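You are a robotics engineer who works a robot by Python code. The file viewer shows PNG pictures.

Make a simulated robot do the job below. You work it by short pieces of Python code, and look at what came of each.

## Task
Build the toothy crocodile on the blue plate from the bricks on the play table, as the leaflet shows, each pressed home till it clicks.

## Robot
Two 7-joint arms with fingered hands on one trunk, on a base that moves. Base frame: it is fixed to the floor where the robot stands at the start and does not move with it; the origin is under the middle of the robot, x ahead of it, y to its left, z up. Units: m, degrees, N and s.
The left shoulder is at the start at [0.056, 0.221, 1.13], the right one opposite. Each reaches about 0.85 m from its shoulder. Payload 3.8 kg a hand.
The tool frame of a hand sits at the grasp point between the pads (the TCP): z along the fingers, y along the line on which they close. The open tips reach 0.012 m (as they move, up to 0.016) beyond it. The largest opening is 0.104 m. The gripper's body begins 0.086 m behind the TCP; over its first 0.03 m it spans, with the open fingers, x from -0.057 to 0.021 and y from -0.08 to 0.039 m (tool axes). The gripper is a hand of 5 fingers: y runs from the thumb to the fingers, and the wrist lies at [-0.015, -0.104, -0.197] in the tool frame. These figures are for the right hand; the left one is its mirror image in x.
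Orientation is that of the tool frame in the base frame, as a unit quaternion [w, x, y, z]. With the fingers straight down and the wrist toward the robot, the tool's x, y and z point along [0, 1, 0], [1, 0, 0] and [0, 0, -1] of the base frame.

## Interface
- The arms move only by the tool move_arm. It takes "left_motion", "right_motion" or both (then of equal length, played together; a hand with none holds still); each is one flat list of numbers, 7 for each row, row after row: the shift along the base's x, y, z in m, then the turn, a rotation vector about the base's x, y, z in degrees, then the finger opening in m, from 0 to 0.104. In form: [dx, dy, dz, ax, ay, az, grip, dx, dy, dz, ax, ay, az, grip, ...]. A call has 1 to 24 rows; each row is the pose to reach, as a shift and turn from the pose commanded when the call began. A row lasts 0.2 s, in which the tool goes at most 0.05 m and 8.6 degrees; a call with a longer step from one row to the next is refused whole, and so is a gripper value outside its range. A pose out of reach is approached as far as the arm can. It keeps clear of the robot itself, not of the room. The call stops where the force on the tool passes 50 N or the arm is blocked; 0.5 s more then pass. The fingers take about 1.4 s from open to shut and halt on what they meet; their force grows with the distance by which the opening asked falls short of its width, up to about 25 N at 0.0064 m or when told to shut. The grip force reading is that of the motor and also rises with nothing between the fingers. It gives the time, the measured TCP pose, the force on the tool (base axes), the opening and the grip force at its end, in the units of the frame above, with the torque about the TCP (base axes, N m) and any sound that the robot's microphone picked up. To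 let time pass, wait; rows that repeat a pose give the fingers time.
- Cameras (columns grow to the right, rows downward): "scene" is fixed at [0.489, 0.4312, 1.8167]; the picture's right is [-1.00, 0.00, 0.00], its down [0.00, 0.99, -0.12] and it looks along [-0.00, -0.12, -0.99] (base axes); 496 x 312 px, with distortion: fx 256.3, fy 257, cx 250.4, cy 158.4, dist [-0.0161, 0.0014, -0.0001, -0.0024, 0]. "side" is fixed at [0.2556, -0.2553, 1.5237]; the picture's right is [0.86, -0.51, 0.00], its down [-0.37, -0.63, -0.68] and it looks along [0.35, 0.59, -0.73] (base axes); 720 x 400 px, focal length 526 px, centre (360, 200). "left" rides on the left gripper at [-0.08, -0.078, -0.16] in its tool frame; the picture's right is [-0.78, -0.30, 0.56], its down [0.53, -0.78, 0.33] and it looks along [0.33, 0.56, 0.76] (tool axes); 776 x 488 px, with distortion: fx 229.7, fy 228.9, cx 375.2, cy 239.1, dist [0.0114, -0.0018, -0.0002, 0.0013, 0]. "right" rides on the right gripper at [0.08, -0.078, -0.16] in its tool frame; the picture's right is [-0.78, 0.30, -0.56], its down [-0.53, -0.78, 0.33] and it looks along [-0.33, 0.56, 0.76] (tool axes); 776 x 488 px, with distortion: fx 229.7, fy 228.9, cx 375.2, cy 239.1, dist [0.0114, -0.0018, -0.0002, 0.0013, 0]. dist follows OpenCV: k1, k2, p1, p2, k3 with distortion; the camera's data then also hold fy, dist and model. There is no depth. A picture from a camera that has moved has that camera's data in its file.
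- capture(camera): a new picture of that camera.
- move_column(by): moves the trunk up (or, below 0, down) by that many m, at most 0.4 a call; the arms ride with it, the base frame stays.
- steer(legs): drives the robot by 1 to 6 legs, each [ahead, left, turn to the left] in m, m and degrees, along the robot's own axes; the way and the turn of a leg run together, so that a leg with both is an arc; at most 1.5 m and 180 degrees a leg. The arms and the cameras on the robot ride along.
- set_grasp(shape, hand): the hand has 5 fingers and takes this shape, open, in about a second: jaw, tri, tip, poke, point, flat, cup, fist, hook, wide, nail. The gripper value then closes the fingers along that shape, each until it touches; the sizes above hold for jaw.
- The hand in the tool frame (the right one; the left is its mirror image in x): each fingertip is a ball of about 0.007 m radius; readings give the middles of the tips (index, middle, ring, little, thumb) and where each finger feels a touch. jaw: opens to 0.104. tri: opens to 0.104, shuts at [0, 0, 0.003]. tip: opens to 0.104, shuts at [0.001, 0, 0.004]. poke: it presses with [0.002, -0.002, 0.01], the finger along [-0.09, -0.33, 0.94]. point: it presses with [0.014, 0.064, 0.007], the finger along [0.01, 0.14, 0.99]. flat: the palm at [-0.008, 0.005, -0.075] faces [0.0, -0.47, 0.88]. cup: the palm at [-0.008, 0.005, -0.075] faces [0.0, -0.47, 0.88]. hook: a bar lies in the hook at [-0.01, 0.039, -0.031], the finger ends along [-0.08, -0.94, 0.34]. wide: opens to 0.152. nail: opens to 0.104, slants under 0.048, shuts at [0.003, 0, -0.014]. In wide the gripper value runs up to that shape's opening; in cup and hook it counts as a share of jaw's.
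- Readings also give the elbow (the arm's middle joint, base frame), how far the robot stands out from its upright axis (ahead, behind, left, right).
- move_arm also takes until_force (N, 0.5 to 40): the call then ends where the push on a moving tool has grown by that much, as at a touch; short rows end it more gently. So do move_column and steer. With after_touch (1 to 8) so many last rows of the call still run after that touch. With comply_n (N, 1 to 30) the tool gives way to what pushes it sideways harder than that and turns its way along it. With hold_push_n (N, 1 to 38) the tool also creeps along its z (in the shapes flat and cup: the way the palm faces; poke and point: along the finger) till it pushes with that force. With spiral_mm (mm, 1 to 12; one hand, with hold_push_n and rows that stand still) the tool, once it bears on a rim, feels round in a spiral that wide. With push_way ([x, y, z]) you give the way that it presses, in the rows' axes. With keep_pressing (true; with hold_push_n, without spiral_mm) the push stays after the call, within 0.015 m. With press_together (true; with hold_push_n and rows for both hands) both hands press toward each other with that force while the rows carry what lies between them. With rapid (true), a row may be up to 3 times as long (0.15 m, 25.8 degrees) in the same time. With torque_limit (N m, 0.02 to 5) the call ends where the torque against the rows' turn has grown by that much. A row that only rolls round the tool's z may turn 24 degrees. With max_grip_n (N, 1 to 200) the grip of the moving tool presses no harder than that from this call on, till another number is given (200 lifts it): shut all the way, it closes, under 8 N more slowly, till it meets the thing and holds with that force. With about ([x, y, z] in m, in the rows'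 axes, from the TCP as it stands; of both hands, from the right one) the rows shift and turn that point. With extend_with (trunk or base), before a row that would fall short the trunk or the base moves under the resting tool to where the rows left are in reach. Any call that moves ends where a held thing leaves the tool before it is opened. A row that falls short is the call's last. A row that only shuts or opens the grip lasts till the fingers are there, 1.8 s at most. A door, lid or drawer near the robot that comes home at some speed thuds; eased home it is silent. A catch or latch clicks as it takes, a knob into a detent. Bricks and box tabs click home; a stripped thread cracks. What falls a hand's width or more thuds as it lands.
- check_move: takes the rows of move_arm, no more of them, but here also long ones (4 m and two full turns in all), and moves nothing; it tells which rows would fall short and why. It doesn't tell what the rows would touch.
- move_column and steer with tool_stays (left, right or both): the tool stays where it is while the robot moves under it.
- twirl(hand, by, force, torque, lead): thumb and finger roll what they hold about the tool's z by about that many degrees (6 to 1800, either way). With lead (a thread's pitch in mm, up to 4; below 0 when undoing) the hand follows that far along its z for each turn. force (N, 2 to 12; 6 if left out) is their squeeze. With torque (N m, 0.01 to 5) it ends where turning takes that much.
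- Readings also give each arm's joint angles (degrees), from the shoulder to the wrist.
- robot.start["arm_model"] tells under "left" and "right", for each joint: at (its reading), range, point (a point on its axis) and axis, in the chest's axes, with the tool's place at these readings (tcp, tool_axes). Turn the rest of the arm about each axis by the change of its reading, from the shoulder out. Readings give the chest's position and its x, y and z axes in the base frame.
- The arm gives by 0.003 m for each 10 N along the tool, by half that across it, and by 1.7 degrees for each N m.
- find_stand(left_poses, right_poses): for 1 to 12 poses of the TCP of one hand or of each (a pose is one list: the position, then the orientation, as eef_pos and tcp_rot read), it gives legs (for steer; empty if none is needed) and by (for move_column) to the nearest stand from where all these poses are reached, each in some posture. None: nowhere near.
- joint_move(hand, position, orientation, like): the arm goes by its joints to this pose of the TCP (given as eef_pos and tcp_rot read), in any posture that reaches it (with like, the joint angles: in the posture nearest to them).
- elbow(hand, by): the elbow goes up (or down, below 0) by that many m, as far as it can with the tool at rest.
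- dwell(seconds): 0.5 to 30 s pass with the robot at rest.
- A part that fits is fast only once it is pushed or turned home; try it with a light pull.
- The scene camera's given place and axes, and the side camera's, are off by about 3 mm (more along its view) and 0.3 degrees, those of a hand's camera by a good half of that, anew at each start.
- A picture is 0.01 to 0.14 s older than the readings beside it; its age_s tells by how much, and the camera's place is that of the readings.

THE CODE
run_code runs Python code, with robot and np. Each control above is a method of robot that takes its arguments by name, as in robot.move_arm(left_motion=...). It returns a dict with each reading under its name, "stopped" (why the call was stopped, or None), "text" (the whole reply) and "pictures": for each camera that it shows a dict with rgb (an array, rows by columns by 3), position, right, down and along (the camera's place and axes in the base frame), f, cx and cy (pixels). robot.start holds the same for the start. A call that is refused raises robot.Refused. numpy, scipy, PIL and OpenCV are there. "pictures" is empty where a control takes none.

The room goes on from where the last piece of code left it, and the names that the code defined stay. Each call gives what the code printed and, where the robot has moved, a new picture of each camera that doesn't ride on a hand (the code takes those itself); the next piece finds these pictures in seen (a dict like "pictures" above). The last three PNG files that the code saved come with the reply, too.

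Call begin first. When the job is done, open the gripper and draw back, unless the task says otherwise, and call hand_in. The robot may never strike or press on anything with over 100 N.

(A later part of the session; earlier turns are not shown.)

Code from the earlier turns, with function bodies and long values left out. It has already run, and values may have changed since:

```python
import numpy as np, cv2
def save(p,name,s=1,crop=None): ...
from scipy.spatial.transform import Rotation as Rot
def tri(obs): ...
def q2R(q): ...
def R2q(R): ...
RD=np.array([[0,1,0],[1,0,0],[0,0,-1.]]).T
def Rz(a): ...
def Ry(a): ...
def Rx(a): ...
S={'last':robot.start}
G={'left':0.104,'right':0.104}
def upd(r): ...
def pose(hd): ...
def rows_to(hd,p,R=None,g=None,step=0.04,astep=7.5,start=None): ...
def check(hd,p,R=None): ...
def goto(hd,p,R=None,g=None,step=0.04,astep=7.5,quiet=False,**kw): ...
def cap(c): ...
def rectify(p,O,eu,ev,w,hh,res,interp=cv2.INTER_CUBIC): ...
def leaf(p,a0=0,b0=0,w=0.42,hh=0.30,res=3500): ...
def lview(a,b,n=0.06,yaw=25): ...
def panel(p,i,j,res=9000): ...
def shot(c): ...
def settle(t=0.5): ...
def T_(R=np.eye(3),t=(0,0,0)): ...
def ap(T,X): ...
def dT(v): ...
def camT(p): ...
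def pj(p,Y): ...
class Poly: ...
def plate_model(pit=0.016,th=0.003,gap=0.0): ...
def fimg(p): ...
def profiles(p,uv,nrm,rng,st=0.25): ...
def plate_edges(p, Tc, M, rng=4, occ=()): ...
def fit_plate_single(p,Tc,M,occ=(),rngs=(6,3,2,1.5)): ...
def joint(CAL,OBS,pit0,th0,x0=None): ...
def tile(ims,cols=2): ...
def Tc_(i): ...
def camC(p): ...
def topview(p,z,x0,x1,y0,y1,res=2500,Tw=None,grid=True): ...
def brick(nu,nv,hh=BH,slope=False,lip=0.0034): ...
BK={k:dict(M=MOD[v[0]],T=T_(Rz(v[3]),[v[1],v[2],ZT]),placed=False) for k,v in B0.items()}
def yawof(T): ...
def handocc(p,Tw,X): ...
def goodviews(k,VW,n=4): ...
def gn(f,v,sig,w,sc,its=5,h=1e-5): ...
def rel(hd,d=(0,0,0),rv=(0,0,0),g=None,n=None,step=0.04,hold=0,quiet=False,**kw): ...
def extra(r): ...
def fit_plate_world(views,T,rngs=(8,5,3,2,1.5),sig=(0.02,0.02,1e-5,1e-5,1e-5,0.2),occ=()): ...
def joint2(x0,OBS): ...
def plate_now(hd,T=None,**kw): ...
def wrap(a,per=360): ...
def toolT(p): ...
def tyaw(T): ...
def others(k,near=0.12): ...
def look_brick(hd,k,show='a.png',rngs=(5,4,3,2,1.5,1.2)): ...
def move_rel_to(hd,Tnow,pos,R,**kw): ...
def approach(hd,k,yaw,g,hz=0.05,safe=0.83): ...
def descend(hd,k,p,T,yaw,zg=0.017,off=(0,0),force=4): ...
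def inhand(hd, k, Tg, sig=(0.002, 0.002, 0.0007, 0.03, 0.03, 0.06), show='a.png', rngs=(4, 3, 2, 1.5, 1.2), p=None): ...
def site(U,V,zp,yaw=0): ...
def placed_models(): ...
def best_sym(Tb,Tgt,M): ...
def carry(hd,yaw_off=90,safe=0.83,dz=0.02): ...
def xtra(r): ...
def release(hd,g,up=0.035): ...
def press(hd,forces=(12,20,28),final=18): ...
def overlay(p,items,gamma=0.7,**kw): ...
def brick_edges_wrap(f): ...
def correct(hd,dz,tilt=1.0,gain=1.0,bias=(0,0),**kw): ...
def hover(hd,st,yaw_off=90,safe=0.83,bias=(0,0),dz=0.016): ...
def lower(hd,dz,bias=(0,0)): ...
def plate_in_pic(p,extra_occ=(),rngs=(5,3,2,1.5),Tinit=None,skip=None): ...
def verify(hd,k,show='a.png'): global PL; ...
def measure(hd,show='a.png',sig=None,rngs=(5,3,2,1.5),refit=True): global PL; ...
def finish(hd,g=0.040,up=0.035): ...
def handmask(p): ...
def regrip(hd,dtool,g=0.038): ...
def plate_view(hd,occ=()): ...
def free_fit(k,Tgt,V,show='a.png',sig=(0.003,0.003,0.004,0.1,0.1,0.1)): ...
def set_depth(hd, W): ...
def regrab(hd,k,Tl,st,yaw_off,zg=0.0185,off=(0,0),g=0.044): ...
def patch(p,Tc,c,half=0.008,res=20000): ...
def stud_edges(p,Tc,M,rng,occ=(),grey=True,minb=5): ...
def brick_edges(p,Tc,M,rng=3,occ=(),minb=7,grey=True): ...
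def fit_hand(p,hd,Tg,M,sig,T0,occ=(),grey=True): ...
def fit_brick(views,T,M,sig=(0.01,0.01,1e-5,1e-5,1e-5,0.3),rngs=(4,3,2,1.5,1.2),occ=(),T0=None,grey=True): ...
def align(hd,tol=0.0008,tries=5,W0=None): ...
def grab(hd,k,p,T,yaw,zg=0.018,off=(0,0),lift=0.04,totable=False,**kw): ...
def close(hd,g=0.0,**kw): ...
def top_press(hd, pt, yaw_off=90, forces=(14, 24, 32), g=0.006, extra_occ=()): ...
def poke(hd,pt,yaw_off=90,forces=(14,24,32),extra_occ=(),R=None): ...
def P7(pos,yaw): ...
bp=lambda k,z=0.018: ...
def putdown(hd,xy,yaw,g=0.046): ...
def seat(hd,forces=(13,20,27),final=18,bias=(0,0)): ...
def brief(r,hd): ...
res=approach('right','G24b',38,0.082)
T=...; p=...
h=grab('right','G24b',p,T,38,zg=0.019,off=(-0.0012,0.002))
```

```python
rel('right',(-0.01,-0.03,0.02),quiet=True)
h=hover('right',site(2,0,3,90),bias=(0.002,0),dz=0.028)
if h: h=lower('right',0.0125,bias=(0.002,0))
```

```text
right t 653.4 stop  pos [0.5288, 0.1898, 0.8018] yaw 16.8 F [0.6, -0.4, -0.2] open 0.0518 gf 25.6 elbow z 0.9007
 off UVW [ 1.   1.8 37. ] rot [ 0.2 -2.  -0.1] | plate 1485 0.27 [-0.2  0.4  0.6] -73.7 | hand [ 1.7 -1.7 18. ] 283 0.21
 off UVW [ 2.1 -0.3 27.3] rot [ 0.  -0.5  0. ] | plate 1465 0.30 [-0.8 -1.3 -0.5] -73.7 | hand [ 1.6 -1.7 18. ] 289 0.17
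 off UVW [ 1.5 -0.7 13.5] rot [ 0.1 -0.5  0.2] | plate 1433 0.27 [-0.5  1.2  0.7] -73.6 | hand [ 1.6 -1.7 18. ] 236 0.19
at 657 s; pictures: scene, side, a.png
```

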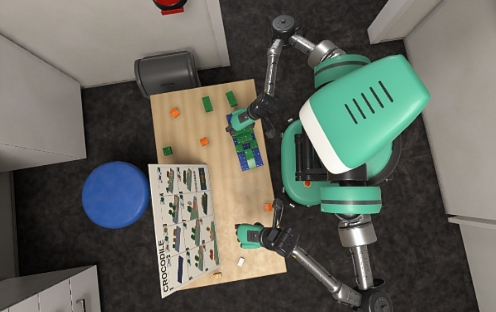

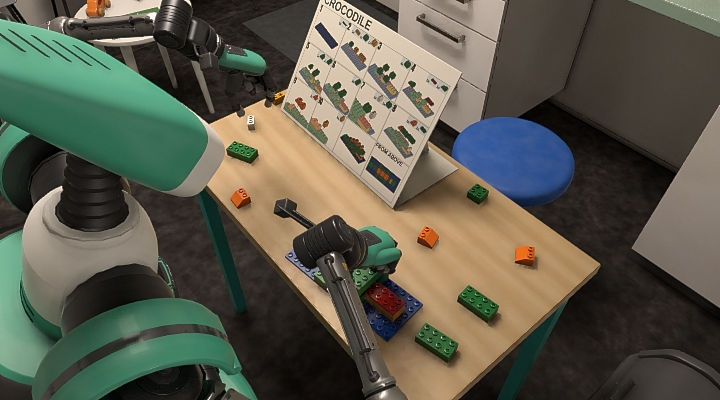

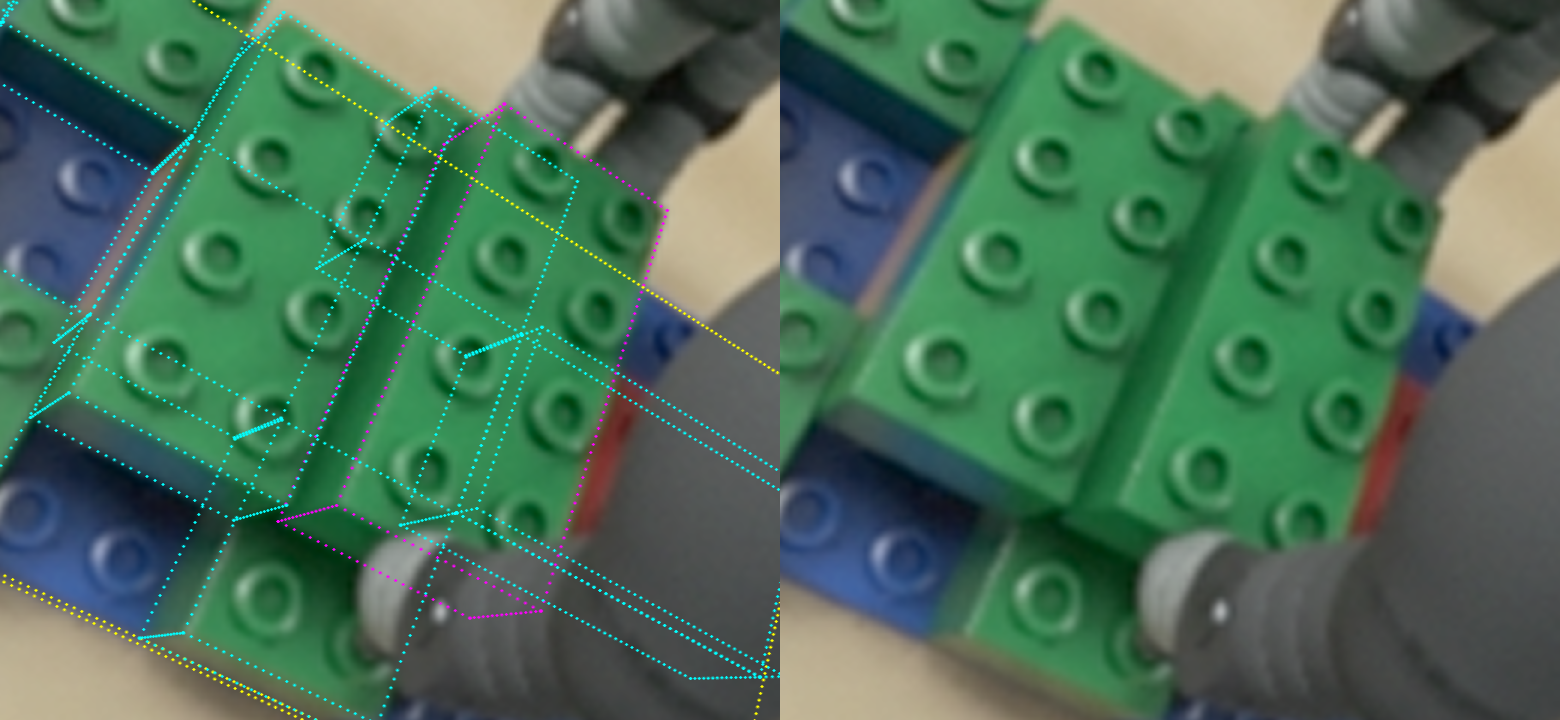

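```python
hd='right'
correct(hd,0.0095,tilt=0.3,quiet=True,step=0.004,until_force=3,bias=(-0.0005,0)); settle(); h=measure(hd,show=None)
if h['d'][0]>0.0005 or abs(h['d'][1])>0.001:
    correct(hd,0.009,tilt=0.0,quiet=True,step=0.004,until_force=3,bias=(-0.0005,0)); settle(); h=measure(hd,show=None)
r=rel(hd,(0,0,-0.010),n=10,until_force=3); settle(); h=measure(hd); print(S['last'].get('right_touch'))
```

```text
off UVW [-0.1  0.8  9.7] rot [ 0.3  0.  -0.1] | plate 1409 0.31 [ 1.3  1.2 -0.4] -73.8 | hand [ 1.5 -1.7 18. ] 230 0.15
right t 660.9 stop stopped in row 8 (right hand): the force on the tool changed pos [0.5271, 0.1915, 0.7697] yaw 16.4 F [-0.3, -0.7, 1.8] open 0.052 gf 24.7 elbow z 0.887
 off UVW [-0.  1.  4.] rot [ 0.2 -0.5  0. ] | plate 1459 0.32 [-0.4 -1.  -0.2] -73.7 | hand [ 1.2 -1.6 17.9] 214 0.16
[[0.0086, 0.0323, 0.004], [-0.0081, 0.0321, 0.0036], None, None, [-0.0001, -0.0326, 0.0031]]
at 661 s; pictures: scene, side, a.png
```

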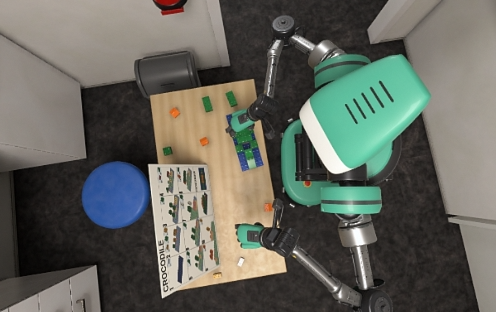

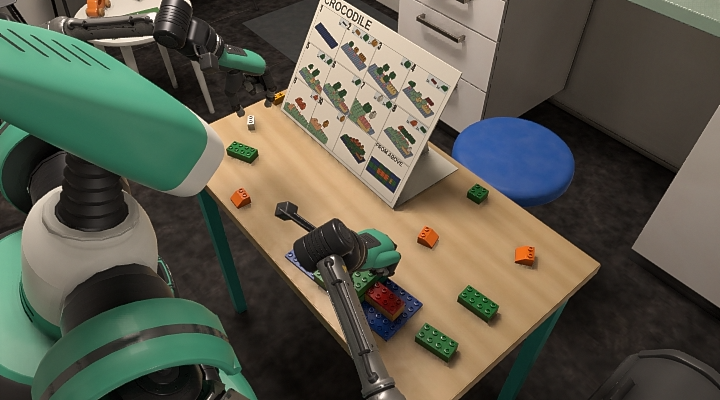

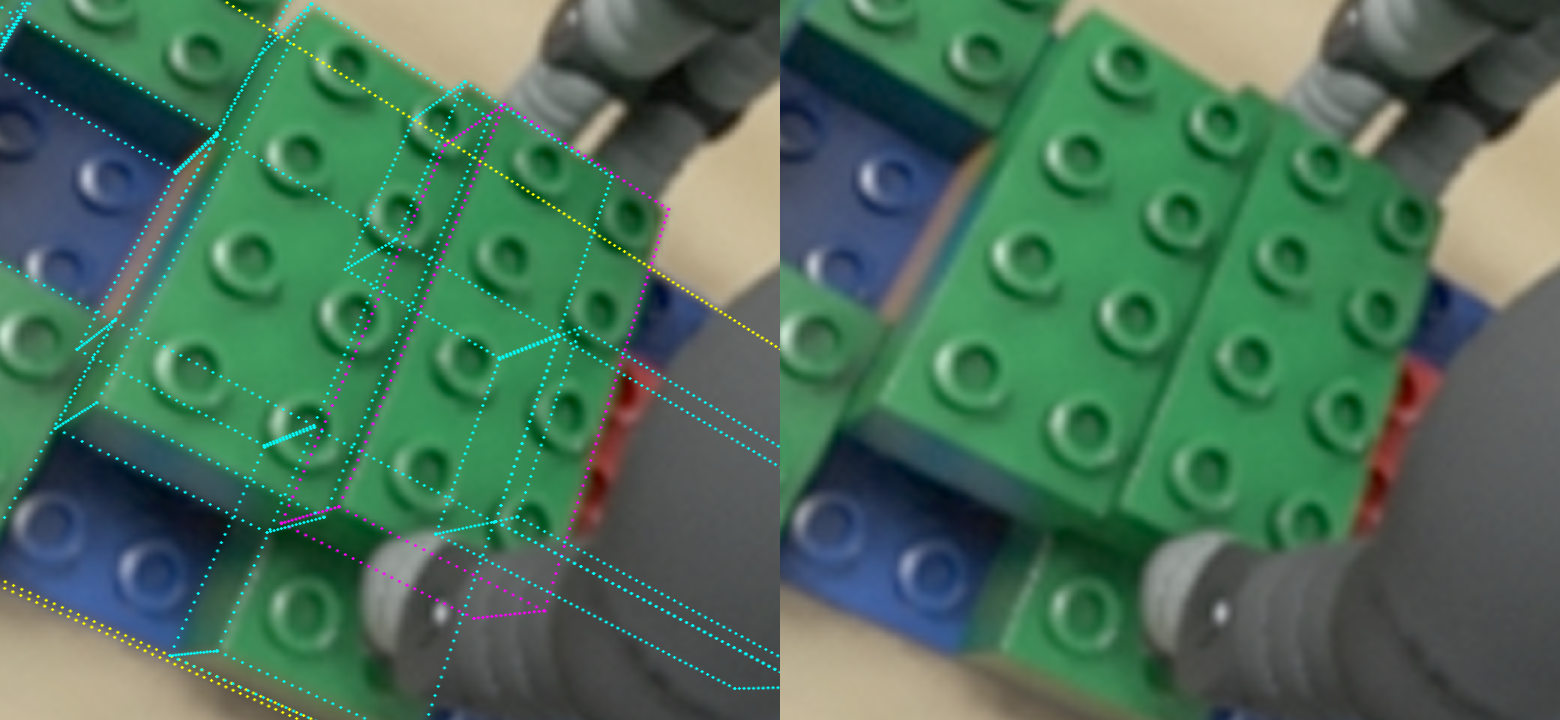

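```python
ok=align(hd,W0=0.0044)
if ok: ok=press(hd,(13,20,27),18)
print(ok, S['last'].get('right_touch'))
```

```text
off UVW [0.5 0.1 3.3] rot [ 0.5 -0.4 -0.1] | plate 1416 0.30 [-0.9  1.2 -0.3] -73.8 | hand [ 1.2 -1.6 17.9] 217 0.14
right t 664.6 stop  pos [0.5261, 0.1919, 0.7638] yaw 16.3 F [-0.6, -0.6, 13.1] open 0.0518 gf 25.3 elbow z 0.8847
   heard: click moment [-0.06, 0.13, -0.02]
right t 666.2 stop  pos [0.5264, 0.1916, 0.7639] yaw 16.3 F [-0.2, -1.1, 19.3] open 0.0518 gf 25.4 elbow z 0.8847
   heard: None
 off UVW [ 1.1  1.  -1.4] rot [ 1.2 -0.8  0.4] | plate 1471 0.32 [-0.8 -0.   1.3] -73.9 | hand [ 0.2 -1.5 17.8] 199 0.28
True [[0.009, 0.0311, 0.0036], [-0.0084, 0.0316, 0.0034], None, None, [-0.0004, -0.0333, 0.0032]]
at 666 s; pictures: scene, side, a.png
```

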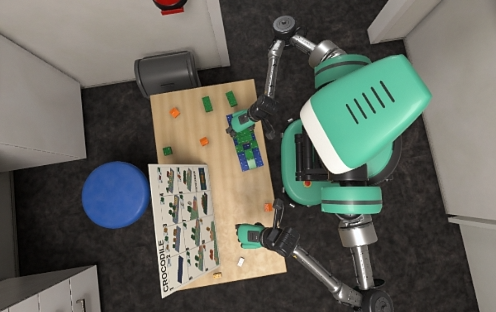

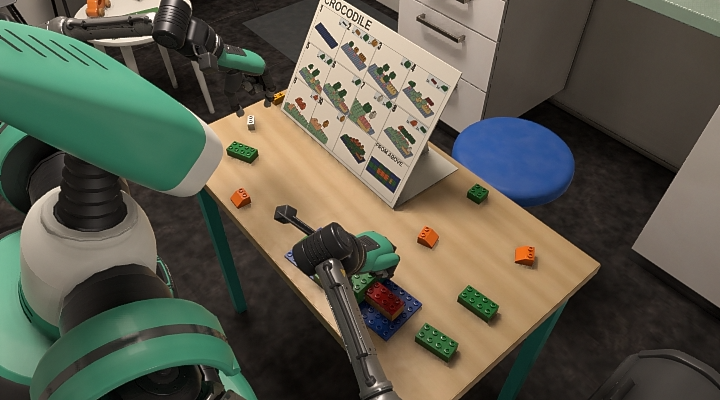

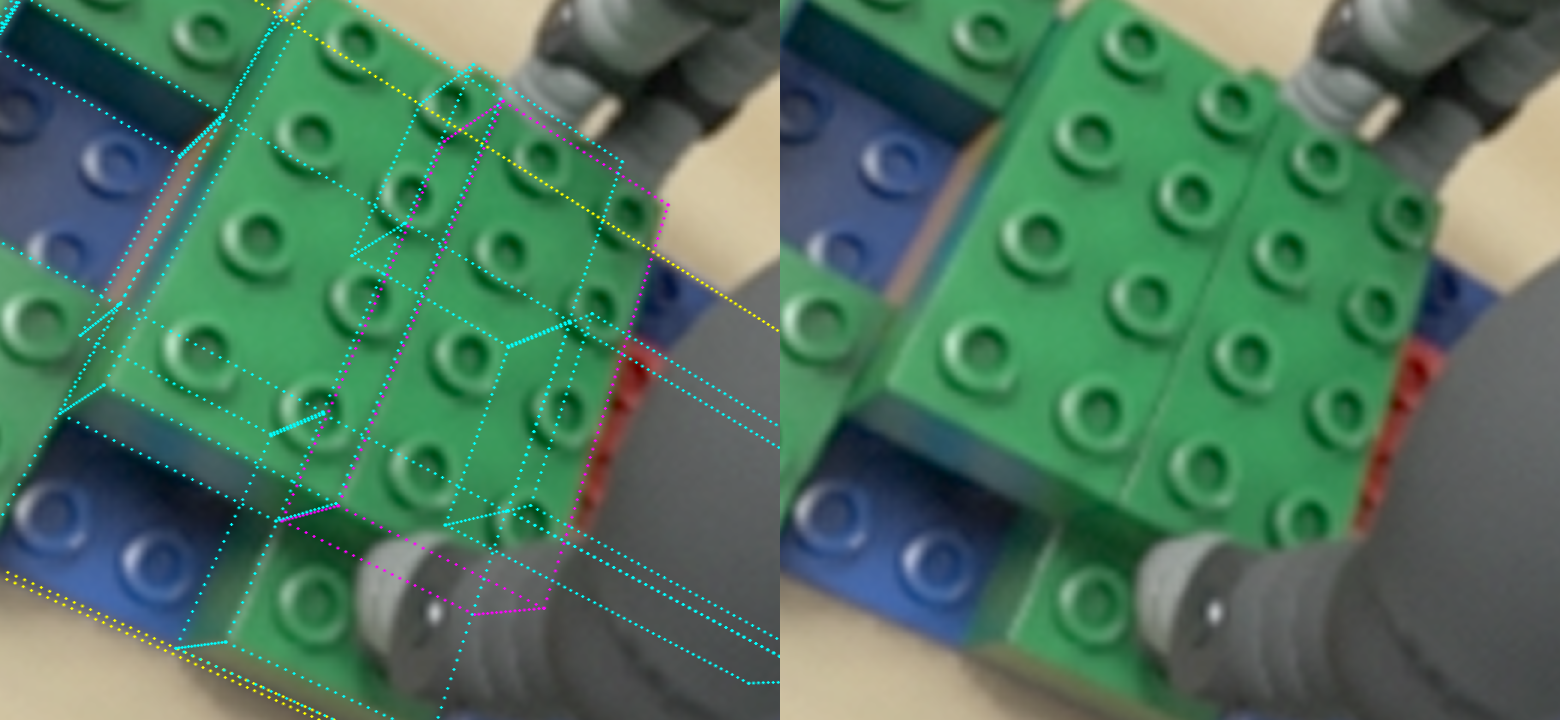

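```python
p=finish('right',g=0.070)
goto('right',pose('right')[0]*[1,1,0]+[0,0,0.85],quiet=True)
goto('right',[0.58,-0.10,0.90],Rz(10)@RD)
r=upd(robot.set_grasp(shape='tri',hand='left')); G['left']=0.104
res=approach('left','G24a',-57.7,0.082)
if res: 
    p,T,inf=res; print(T[:3,3],yawof(T),inf['n'],inf['rms']); print(S['last'].get('left_elbow'))
```

```text
right t 669.2 stop  pos [0.5264, 0.1915, 0.7632] yaw 16.4 F [-0.7, 0.5, -0.4] open 0.0692 gf 0.1 elbow z 0.8847
{}
verify G24b height off 0.00 mm rot [ 0.3 -0.3  0.1] n 277 rms 0.22 | plate [0.517  0.2232] -73.71 1640 0.30
right t 674.6 stop  pos [0.5804, -0.0989, 0.9002] yaw 10.0 F [0.0, 1.0, -0.1] open 0.0695 gf 0.2 elbow z 1.0064
left t 678.6 stop  pos [0.4734, 0.6395, 0.7703] yaw -57.6 F [0.3, 0.0, 0.2] open 0.0823 gf 0.1 elbow z 1.0156
G24a seen [0.4748 0.6381] -57.6 shift mm [-1.5 -1.1] n 349 rms 0.31 score 175
[0.47481698 0.63809363 0.72079817] -57.62980303574194 349 0.3061386657936788
[0.105, 0.7653, 1.0156]
at 679 s; pictures: scene, side, c.png, a.png
```

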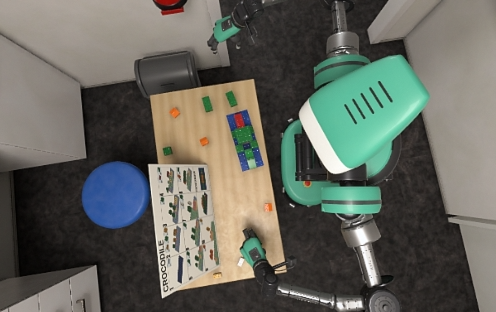

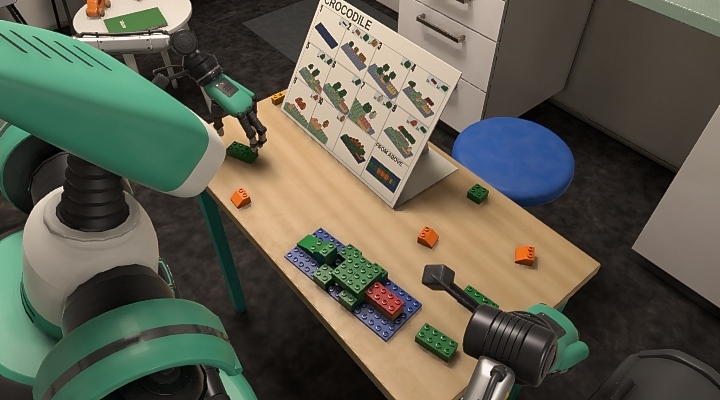

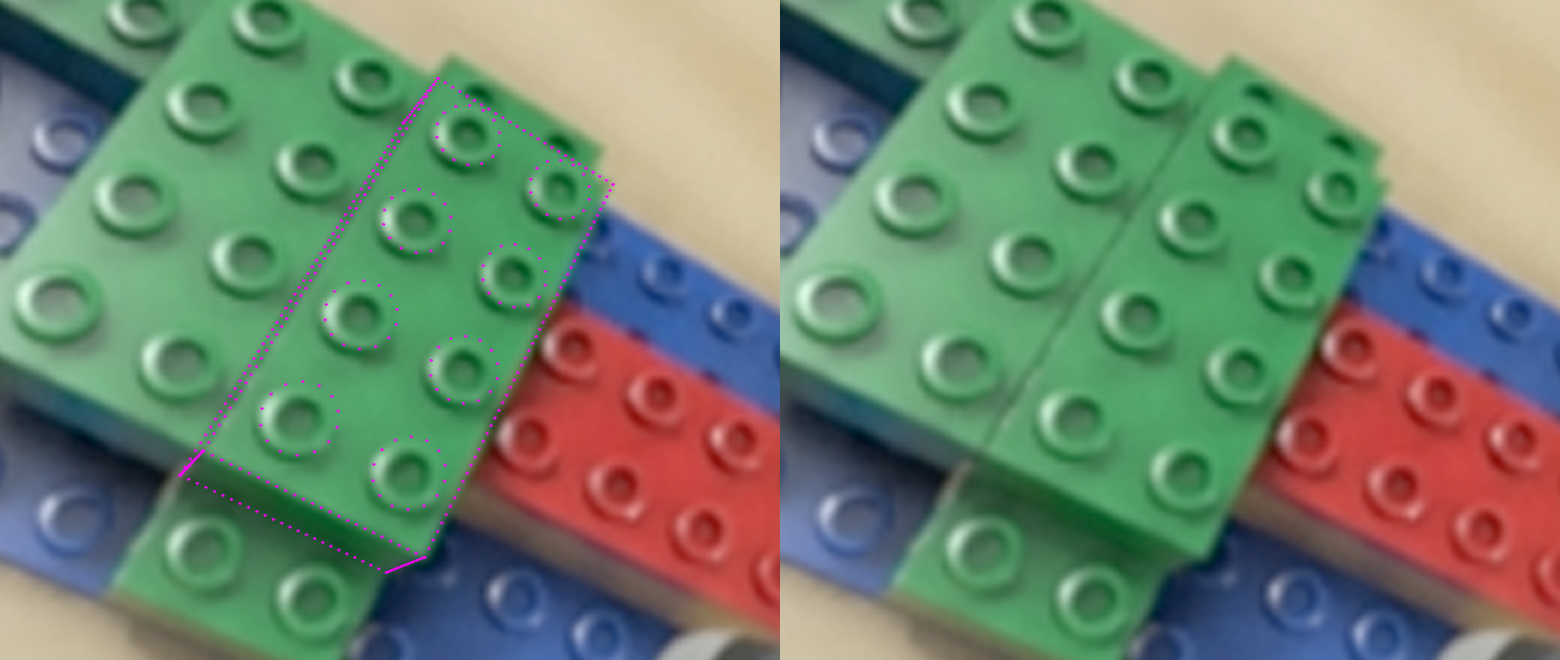

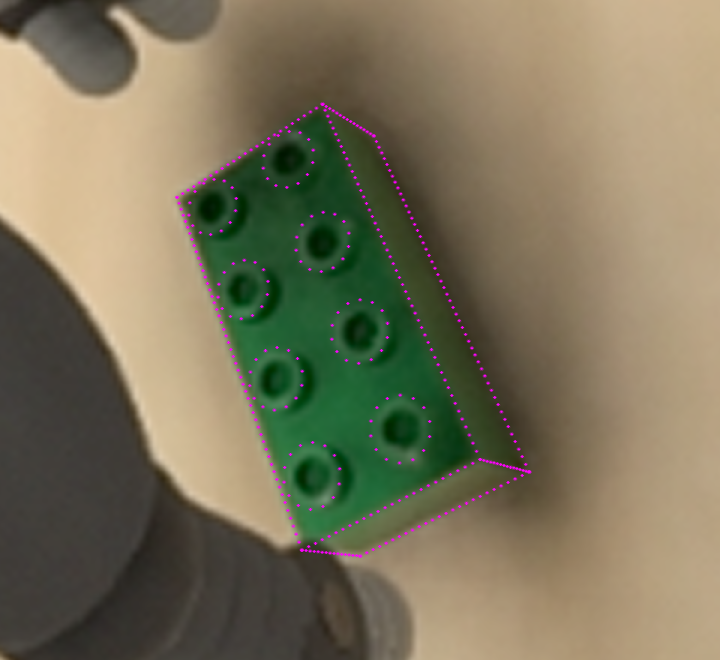

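```python
hd='left'
h=grab('left','G24a',p,T,-57.7,zg=0.0185,off=(0.0012,0.001))
if h:
    print(h['Tg'][:3,3])
    h=hover('left',site(-2,0,3,90),bias=(0,0),dz=0.028,safe=0.84)
```

```text
left t 681.1 stop  pos [0.4776, 0.641, 0.7386] yaw -57.6 F [-0.6, 0.0, -0.1] open 0.0823 gf 0.1 elbow z 1.0115
G24a seen [0.4737 0.6381] -57.6 shift mm [-1.1 -0. ] n 329 rms 0.46 score 131
   grip error [-2.1  1.8 -0.5]
G24a seen [0.4754 0.6384] -57.5 shift mm [0.5 0.3] n 313 rms 0.40 score 136
   grip error [-0.5 -0.6  0.5]
left t 684.6 stop  pos [0.4783, 0.6369, 0.7398] yaw -57.6 F [-1.3, -0.7, 0.0] open 0.0538 gf 24.7 elbow z 1.0115
tips [[-0.0081, 0.0339, 0.0044], [0.0091, 0.0338, 0.0041], [0.0002, -0.0379, 0.0018]] touch [[-0.0083, 0.03, 0.0033], [0.0094, 0.0302, 0.0042], None, None, [-0.0001, -0.034, 0.002]]
left t 686.1 stop  pos [0.4779, 0.637, 0.7773] yaw -57.6 F [1.1, 0.7, -0.7] open 0.0531 gf 25.2 elbow z 1.0167
in hand [-1.3 -2.1 19. ] tilt [-0.1 -0.6] yaw 0.2 n 291 rms 0.30 sd [0.24 0.22 0.19] [0.5 0.5 0.2]
[-0.00129335 -0.00206892  0.01902139]
left hand would fall short: row 1 (row 1: joint 4 at its end (1 is at the shoulder); short by 0.254 m and 48.0 degrees; another posture of the arm reaches the last pose; with extend_with the robot looks for a place from which the rows are in reach)
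left fingertips at the last pose, as now bent (base frame): [[0.543, 0.256, 0.76], [0.538, 0.273, 0.76], [0.497, 0.278, 0.829], [0.492, 0.288, 0.834], [0.471, 0.244, 0.761]]
at 687 s; pictures: scene, side, b.png
```

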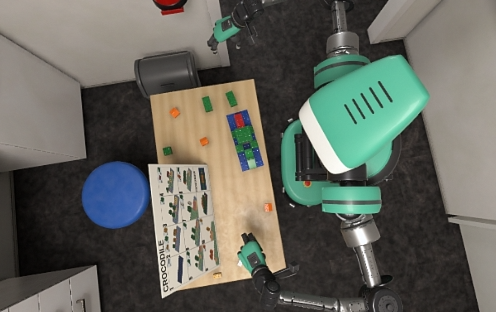

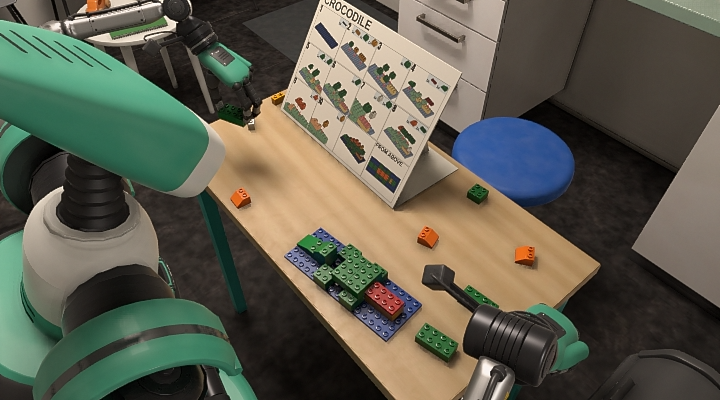

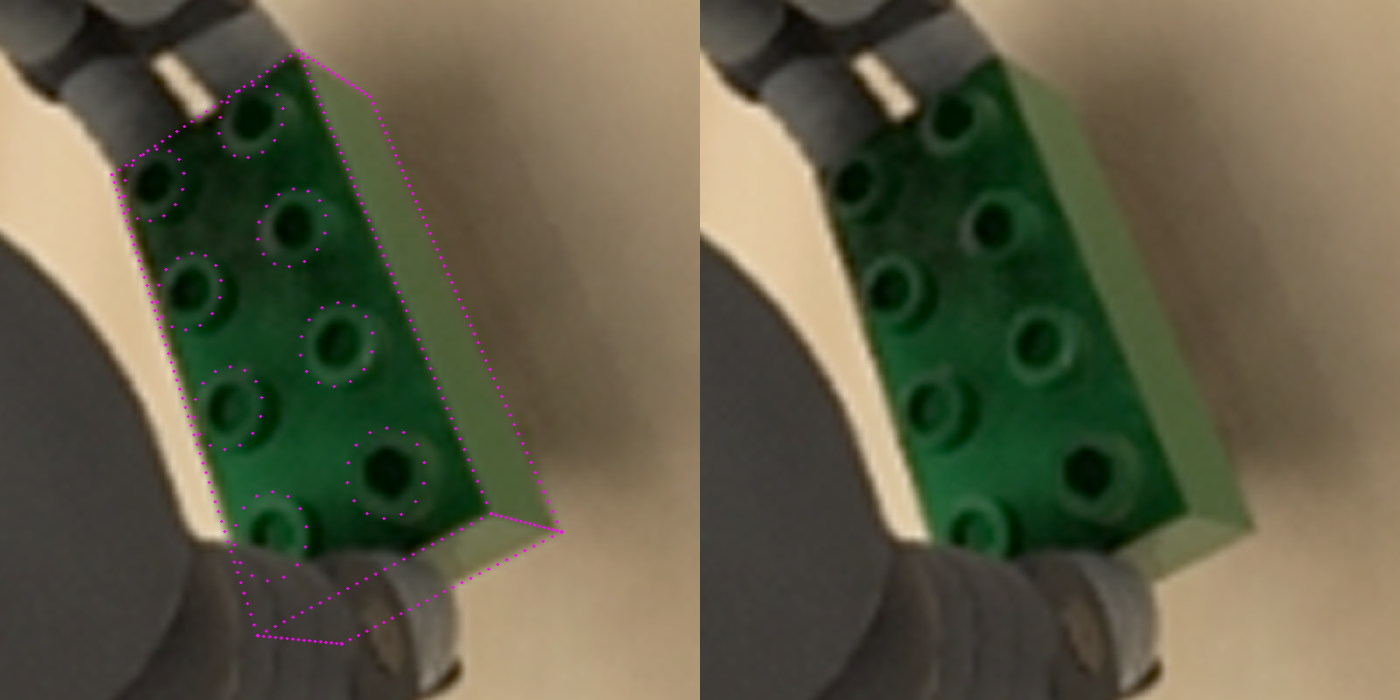

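```python
def checkpath(hd,wps):
    p0,R0=pose(hd); rows=[]
    for pos,yaw in wps:
        R=Rz(yaw)@RD
        rows+=list(np.r_[np.array(pos)-p0,Rot.from_matrix(R@R0.T).as_rotvec(degrees=True),G[hd]])
    r=robot.check_move(**{hd+'_motion':list(map(float,rows))}); return r['text']
print(S['last']['left_joints'] if 'left_joints' in S['last'] else [k for k in S['last']])
print(checkpath('left',[((0.50,0.45,0.84),-57),((0.51,0.26,0.84),-45),((0.508,0.254,0.84),16.3),((0.508,0.254,0.765),16.3)]))
```

```text
['stopped', 'text', 'clock', 'left_eef_pos', 'left_tcp_rot', 'left_contact_force', 'left_moment', 'left_opening', 'left_grasp_force', 'left_shape', 'left_fingertips', 'left_touch', 'left_joint angles', 'left_elbow', 'right_eef_pos', 'right_tcp_rot', 'right_contact_force', 'right_moment', 'right_opening', 'right_grasp_force', 'right_shape', 'right_fingertips', 'right_joint angles', 'right_elbow', "left joints allow a turn about the tool's z of", 'trunk travel left (down, up)', 'robot x, y, heading', 'stands out', 'chest position', 'chest axes', 'pictures']
every row is in reach
left fingertips at the last pose, as now bent (base frame): [[0.541, 0.255, 0.76], [0.536, 0.271, 0.76], [0.496, 0.276, 0.829], [0.49, 0.287, 0.834], [0.47, 0.242, 0.761]]
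at 687 s; pictures: scene, side
```

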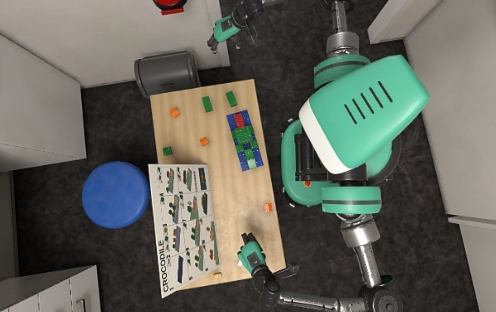

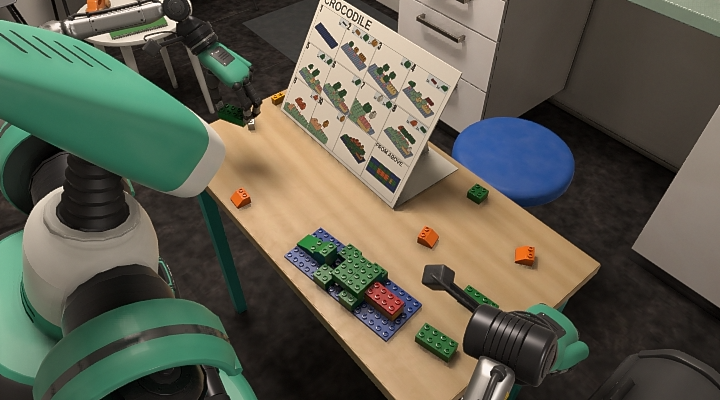

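```python
goto('left',(0.50,0.45,0.84),Rz(-57)@RD,quiet=True); goto('left',(0.51,0.26,0.84),Rz(-45)@RD,quiet=True); goto('left',(0.508,0.254,0.84),Rz(16.3)@RD,astep=6)
print(S['last']['left_joint angles'],S['last']['left_elbow'])
h=hover('left',site(-2,0,3,90),bias=(0,0),dz=0.028,safe=0.84)
```

```text
left t 693.3 stop  pos [0.5091, 0.2536, 0.8407] yaw 16.3 F [-0.2, 0.6, 0.6] open 0.0518 gf 25.3 elbow z 1.0335
[120.0, 21.6, -87.4, 125.5, 68.1, -107.7, 115.2] [0.4574, 0.5631, 1.0335]
left t 694.9 stop  pos [0.5125, 0.253, 0.8057] yaw 16.3 F [0.2, -0.5, 0.7] open 0.0518 gf 25.2 elbow z 1.0406
 off UVW [ 1.2  1.4 39.1] rot [-0.2  0.4 -0. ] | plate 1301 0.29 [-0.3 -0.9 -0.4] -73.8 | hand [-1.3 -2.2 19.1] 251 0.32
 off UVW [ 0.4  0.1 27.9] rot [-0.1  0.3  0. ] | plate 1112 0.29 [ 0.8 -0.8 -0.5] -73.7 | hand [-1.3 -2.2 19.1] 266 0.35
at 696 s; pictures: scene, side, a.png
```

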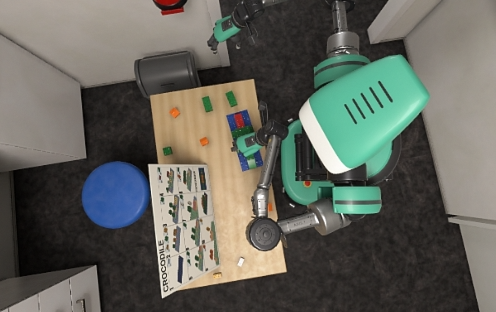

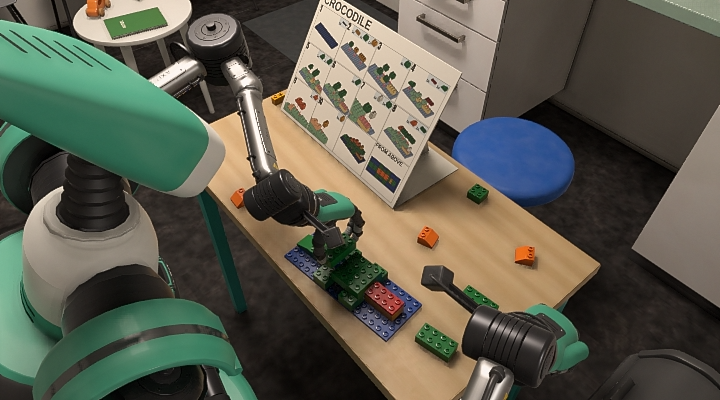

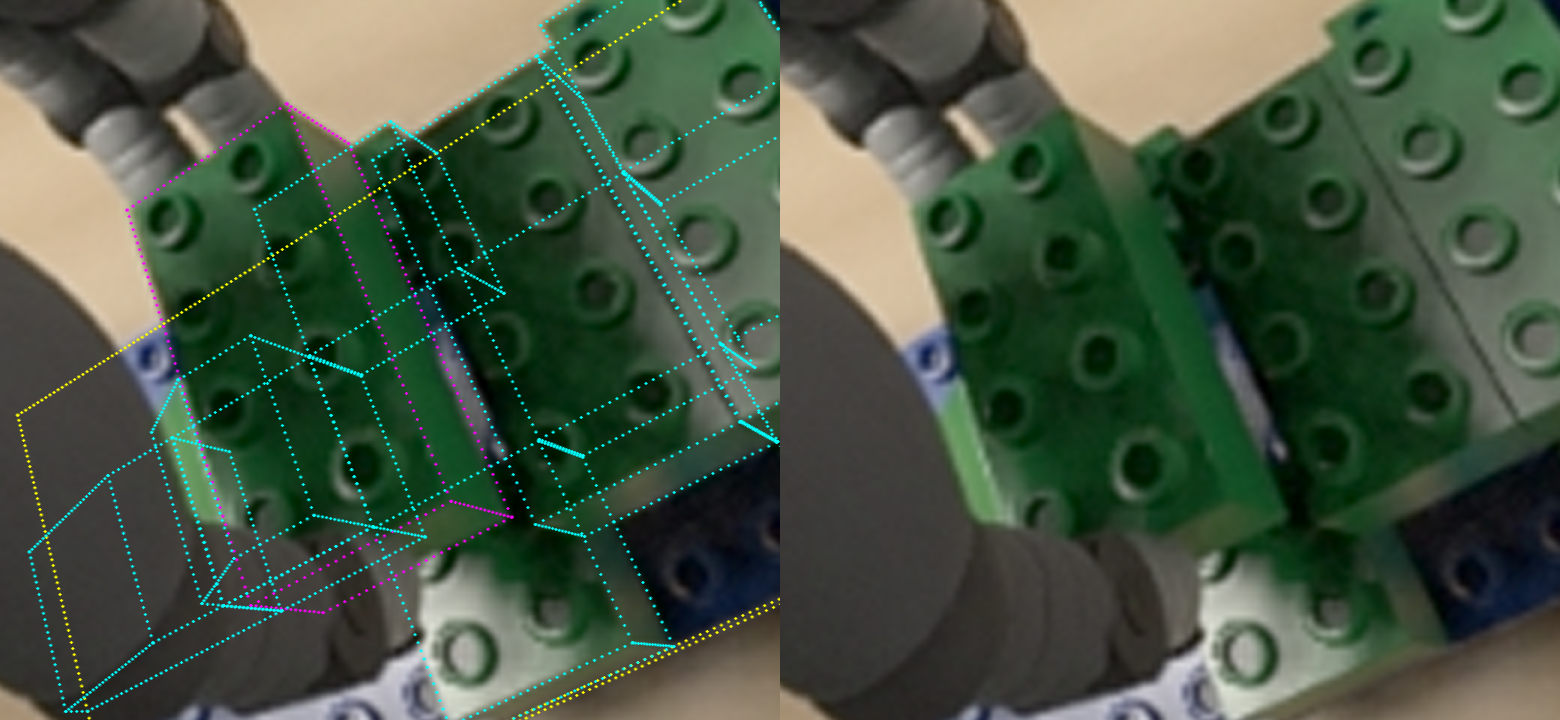

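```python
correct(hd,0.0215,tilt=0.5,quiet=True,step=0.004,until_force=2); settle(); h=measure(hd,show=None)
if abs(h['d'][0])>0.0004:
    correct(hd,0.021,tilt=0.0,gain=0.8,quiet=True,until_force=2); settle(); h=measure(hd,show=None)
r=rel(hd,(0,0,-0.009),n=9,until_force=2); settle(); h=measure(hd); print(S['last']['left_moment'],S['last']['left_contact_force'])
```

```text
off UVW [-1.7  0.7 21. ] rot [0.2 0.3 0. ] | plate 1180 0.29 [-0.5  0.3 -0.9] -73.8 | hand [-1.3 -2.2 19.1] 262 0.32
 off UVW [ 0.2  0.1 21.2] rot [ 0.3  0.2 -0.1] | plate 1165 0.33 [-0.6 -0.  -0.1] -73.7 | hand [-1.3 -2.2 19.1] 275 0.34
left t 701.2 stop  pos [0.5078, 0.2564, 0.7761] yaw 16.1 F [-1.1, -1.1, 0.5] open 0.0518 gf 25.2 elbow z 1.0303
 off UVW [-0.7 -0.8 11.1] rot [0.4 0.3 0.1] | plate 1129 0.27 [-0.2  0.5 -0.2] -73.7 | hand [-1.6 -2.2 19.1] 183 0.27
[0.01, 0.0, -0.01] [1.1, 0.4, -0.6]
at 702 s; pictures: scene, side, a.png
```

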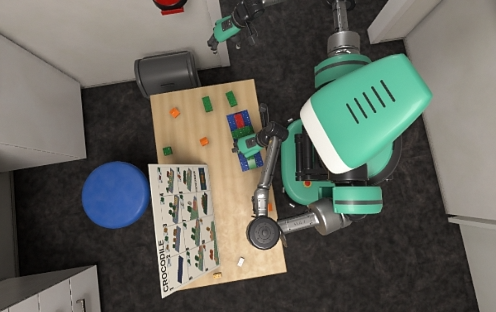

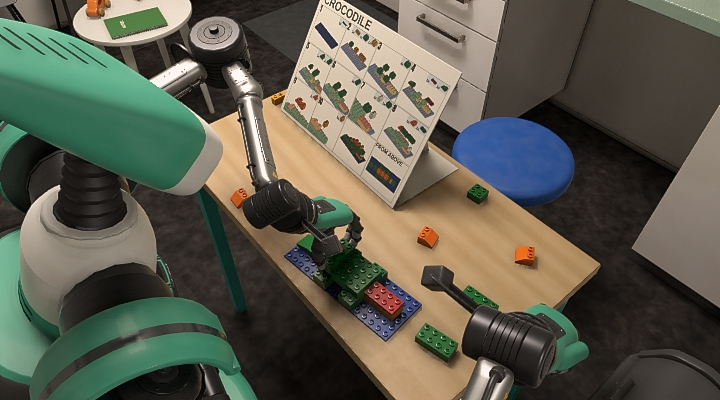

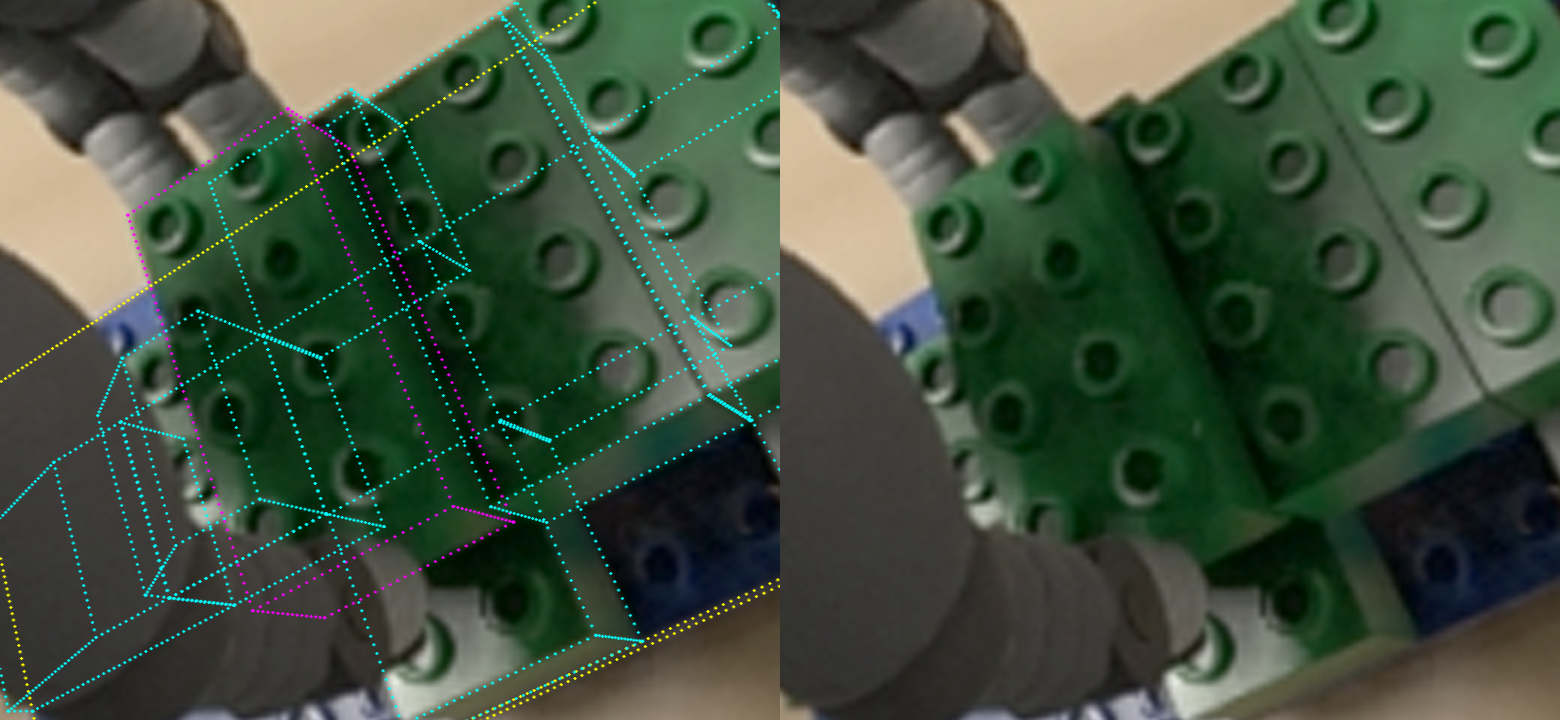

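```python
correct(hd,0.007,tilt=0.0,quiet=True,step=0.004,until_force=3,bias=(-0.0005,0)); settle(); h=measure(hd,show=None)
r=rel(hd,(0,0,-0.008),n=8,until_force=3); settle(); h=measure(hd); print(S['last']['left_moment'],S['last']['left_contact_force'])
```

```text
off UVW [-0.6  0.1  6.4] rot [ 0.3  0.1 -0.8] | plate 1164 0.30 [-0.  -0.6 -0.9] -73.6 | hand [-1.3 -2.2 19. ] 204 0.24
left t 705.1 stop stopped in row 8 (left hand): the force on the tool changed  pos [0.5098, 0.256, 0.7681] yaw 16.3 F [-0.5, -0.1, 1.6] open 0.0511 gf 24.9 elbow z 1.0232
 off UVW [-0.5  0.3  2.6] rot [0.6 0.2 0. ] | plate 1133 0.31 [ 1.2 -0.9 -0.4] -73.9 | hand [-1.5 -2.2 19. ] 197 0.27
[0.02, 0.03, 0.04] [-0.1, 0.7, 1.3]
at 706 s; pictures: scene, side, a.png
```

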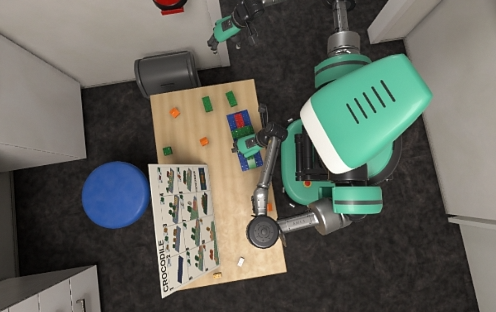

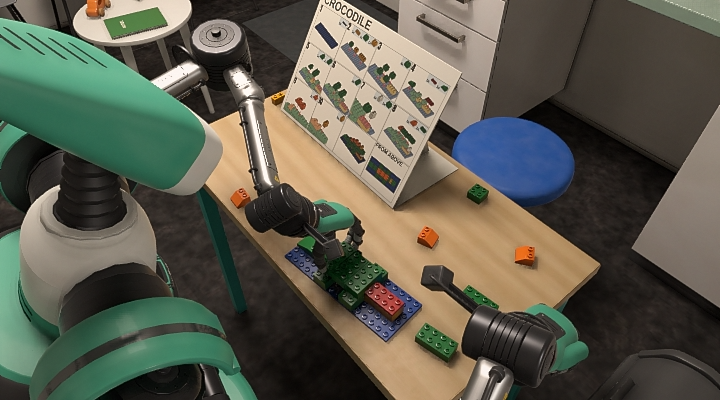

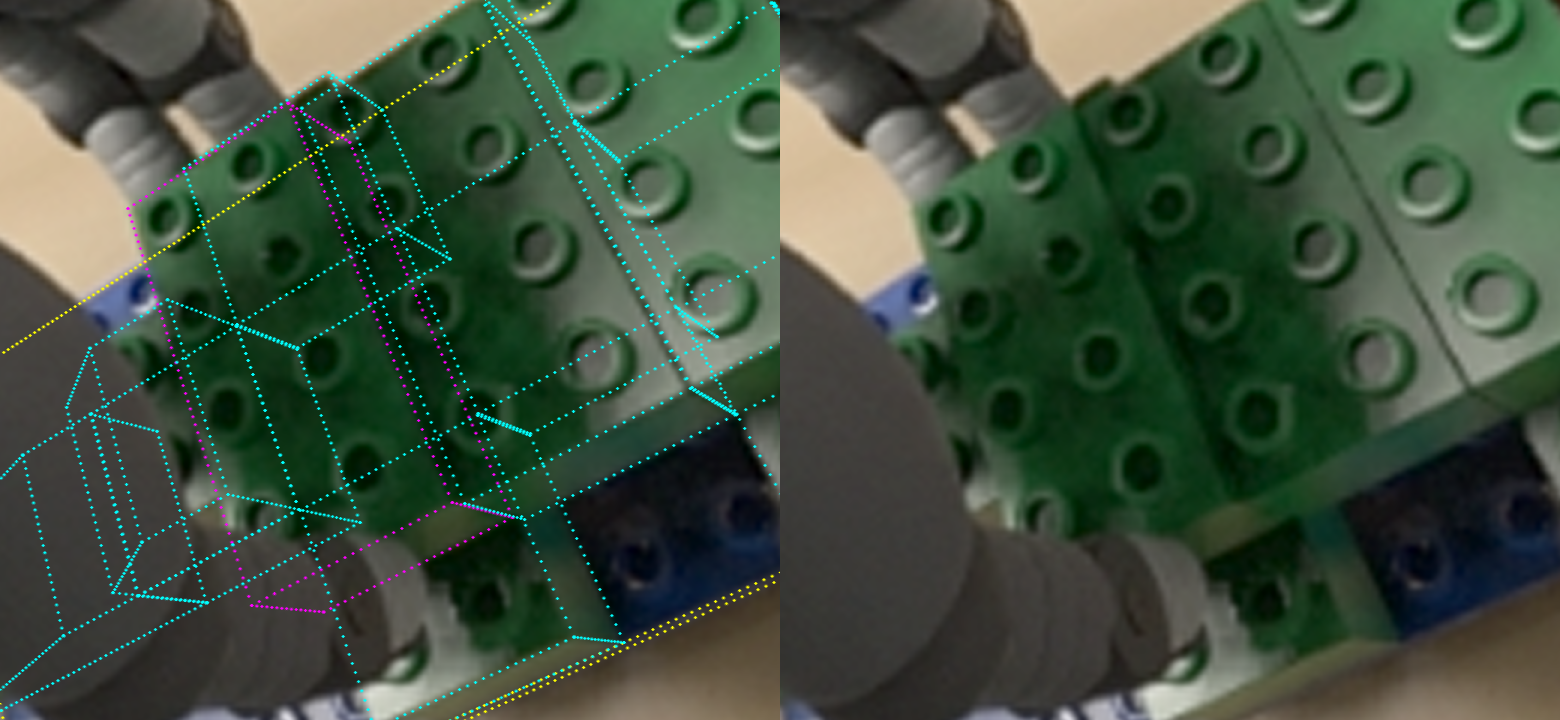

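```python
ok=press(hd,(13,20,27),18); print(ok)
if ok: p=finish('left',g=0.070)
```

```text
left t 707.4 stop  pos [0.5102, 0.2551, 0.7632] yaw 16.1 F [-1.6, 3.0, 14.3] open 0.0512 gf 24.8 elbow z 1.0219
   heard: click moment [0.01, 0.09, 0.08]
left t 708.8 stop  pos [0.51, 0.2551, 0.7629] yaw 16.1 F [0.8, 2.8, 17.6] open 0.0513 gf 24.6 elbow z 1.0188
   heard: None
 off UVW [-1.   1.1 -1.6] rot [ 1.2  0.1 -0.2] | plate 1152 0.34 [-0.   0.2  0.1] -73.8 | hand [-0.7 -1.5 18.9] 146 0.32
True
left t 711.7 stop  pos [0.5094, 0.2549, 0.7636] yaw 16.1 F [-0.2, 0.5, -0.5] open 0.0702 gf 0.1 elbow z 1.0188
{}
verify G24a height off 0.13 mm rot [ 0.2  0.  -0.1] n 198 rms 0.36 | plate [0.5165 0.22  ] -73.99 1554 0.31
at 714 s; pictures: scene, side, a.png, c.png
```

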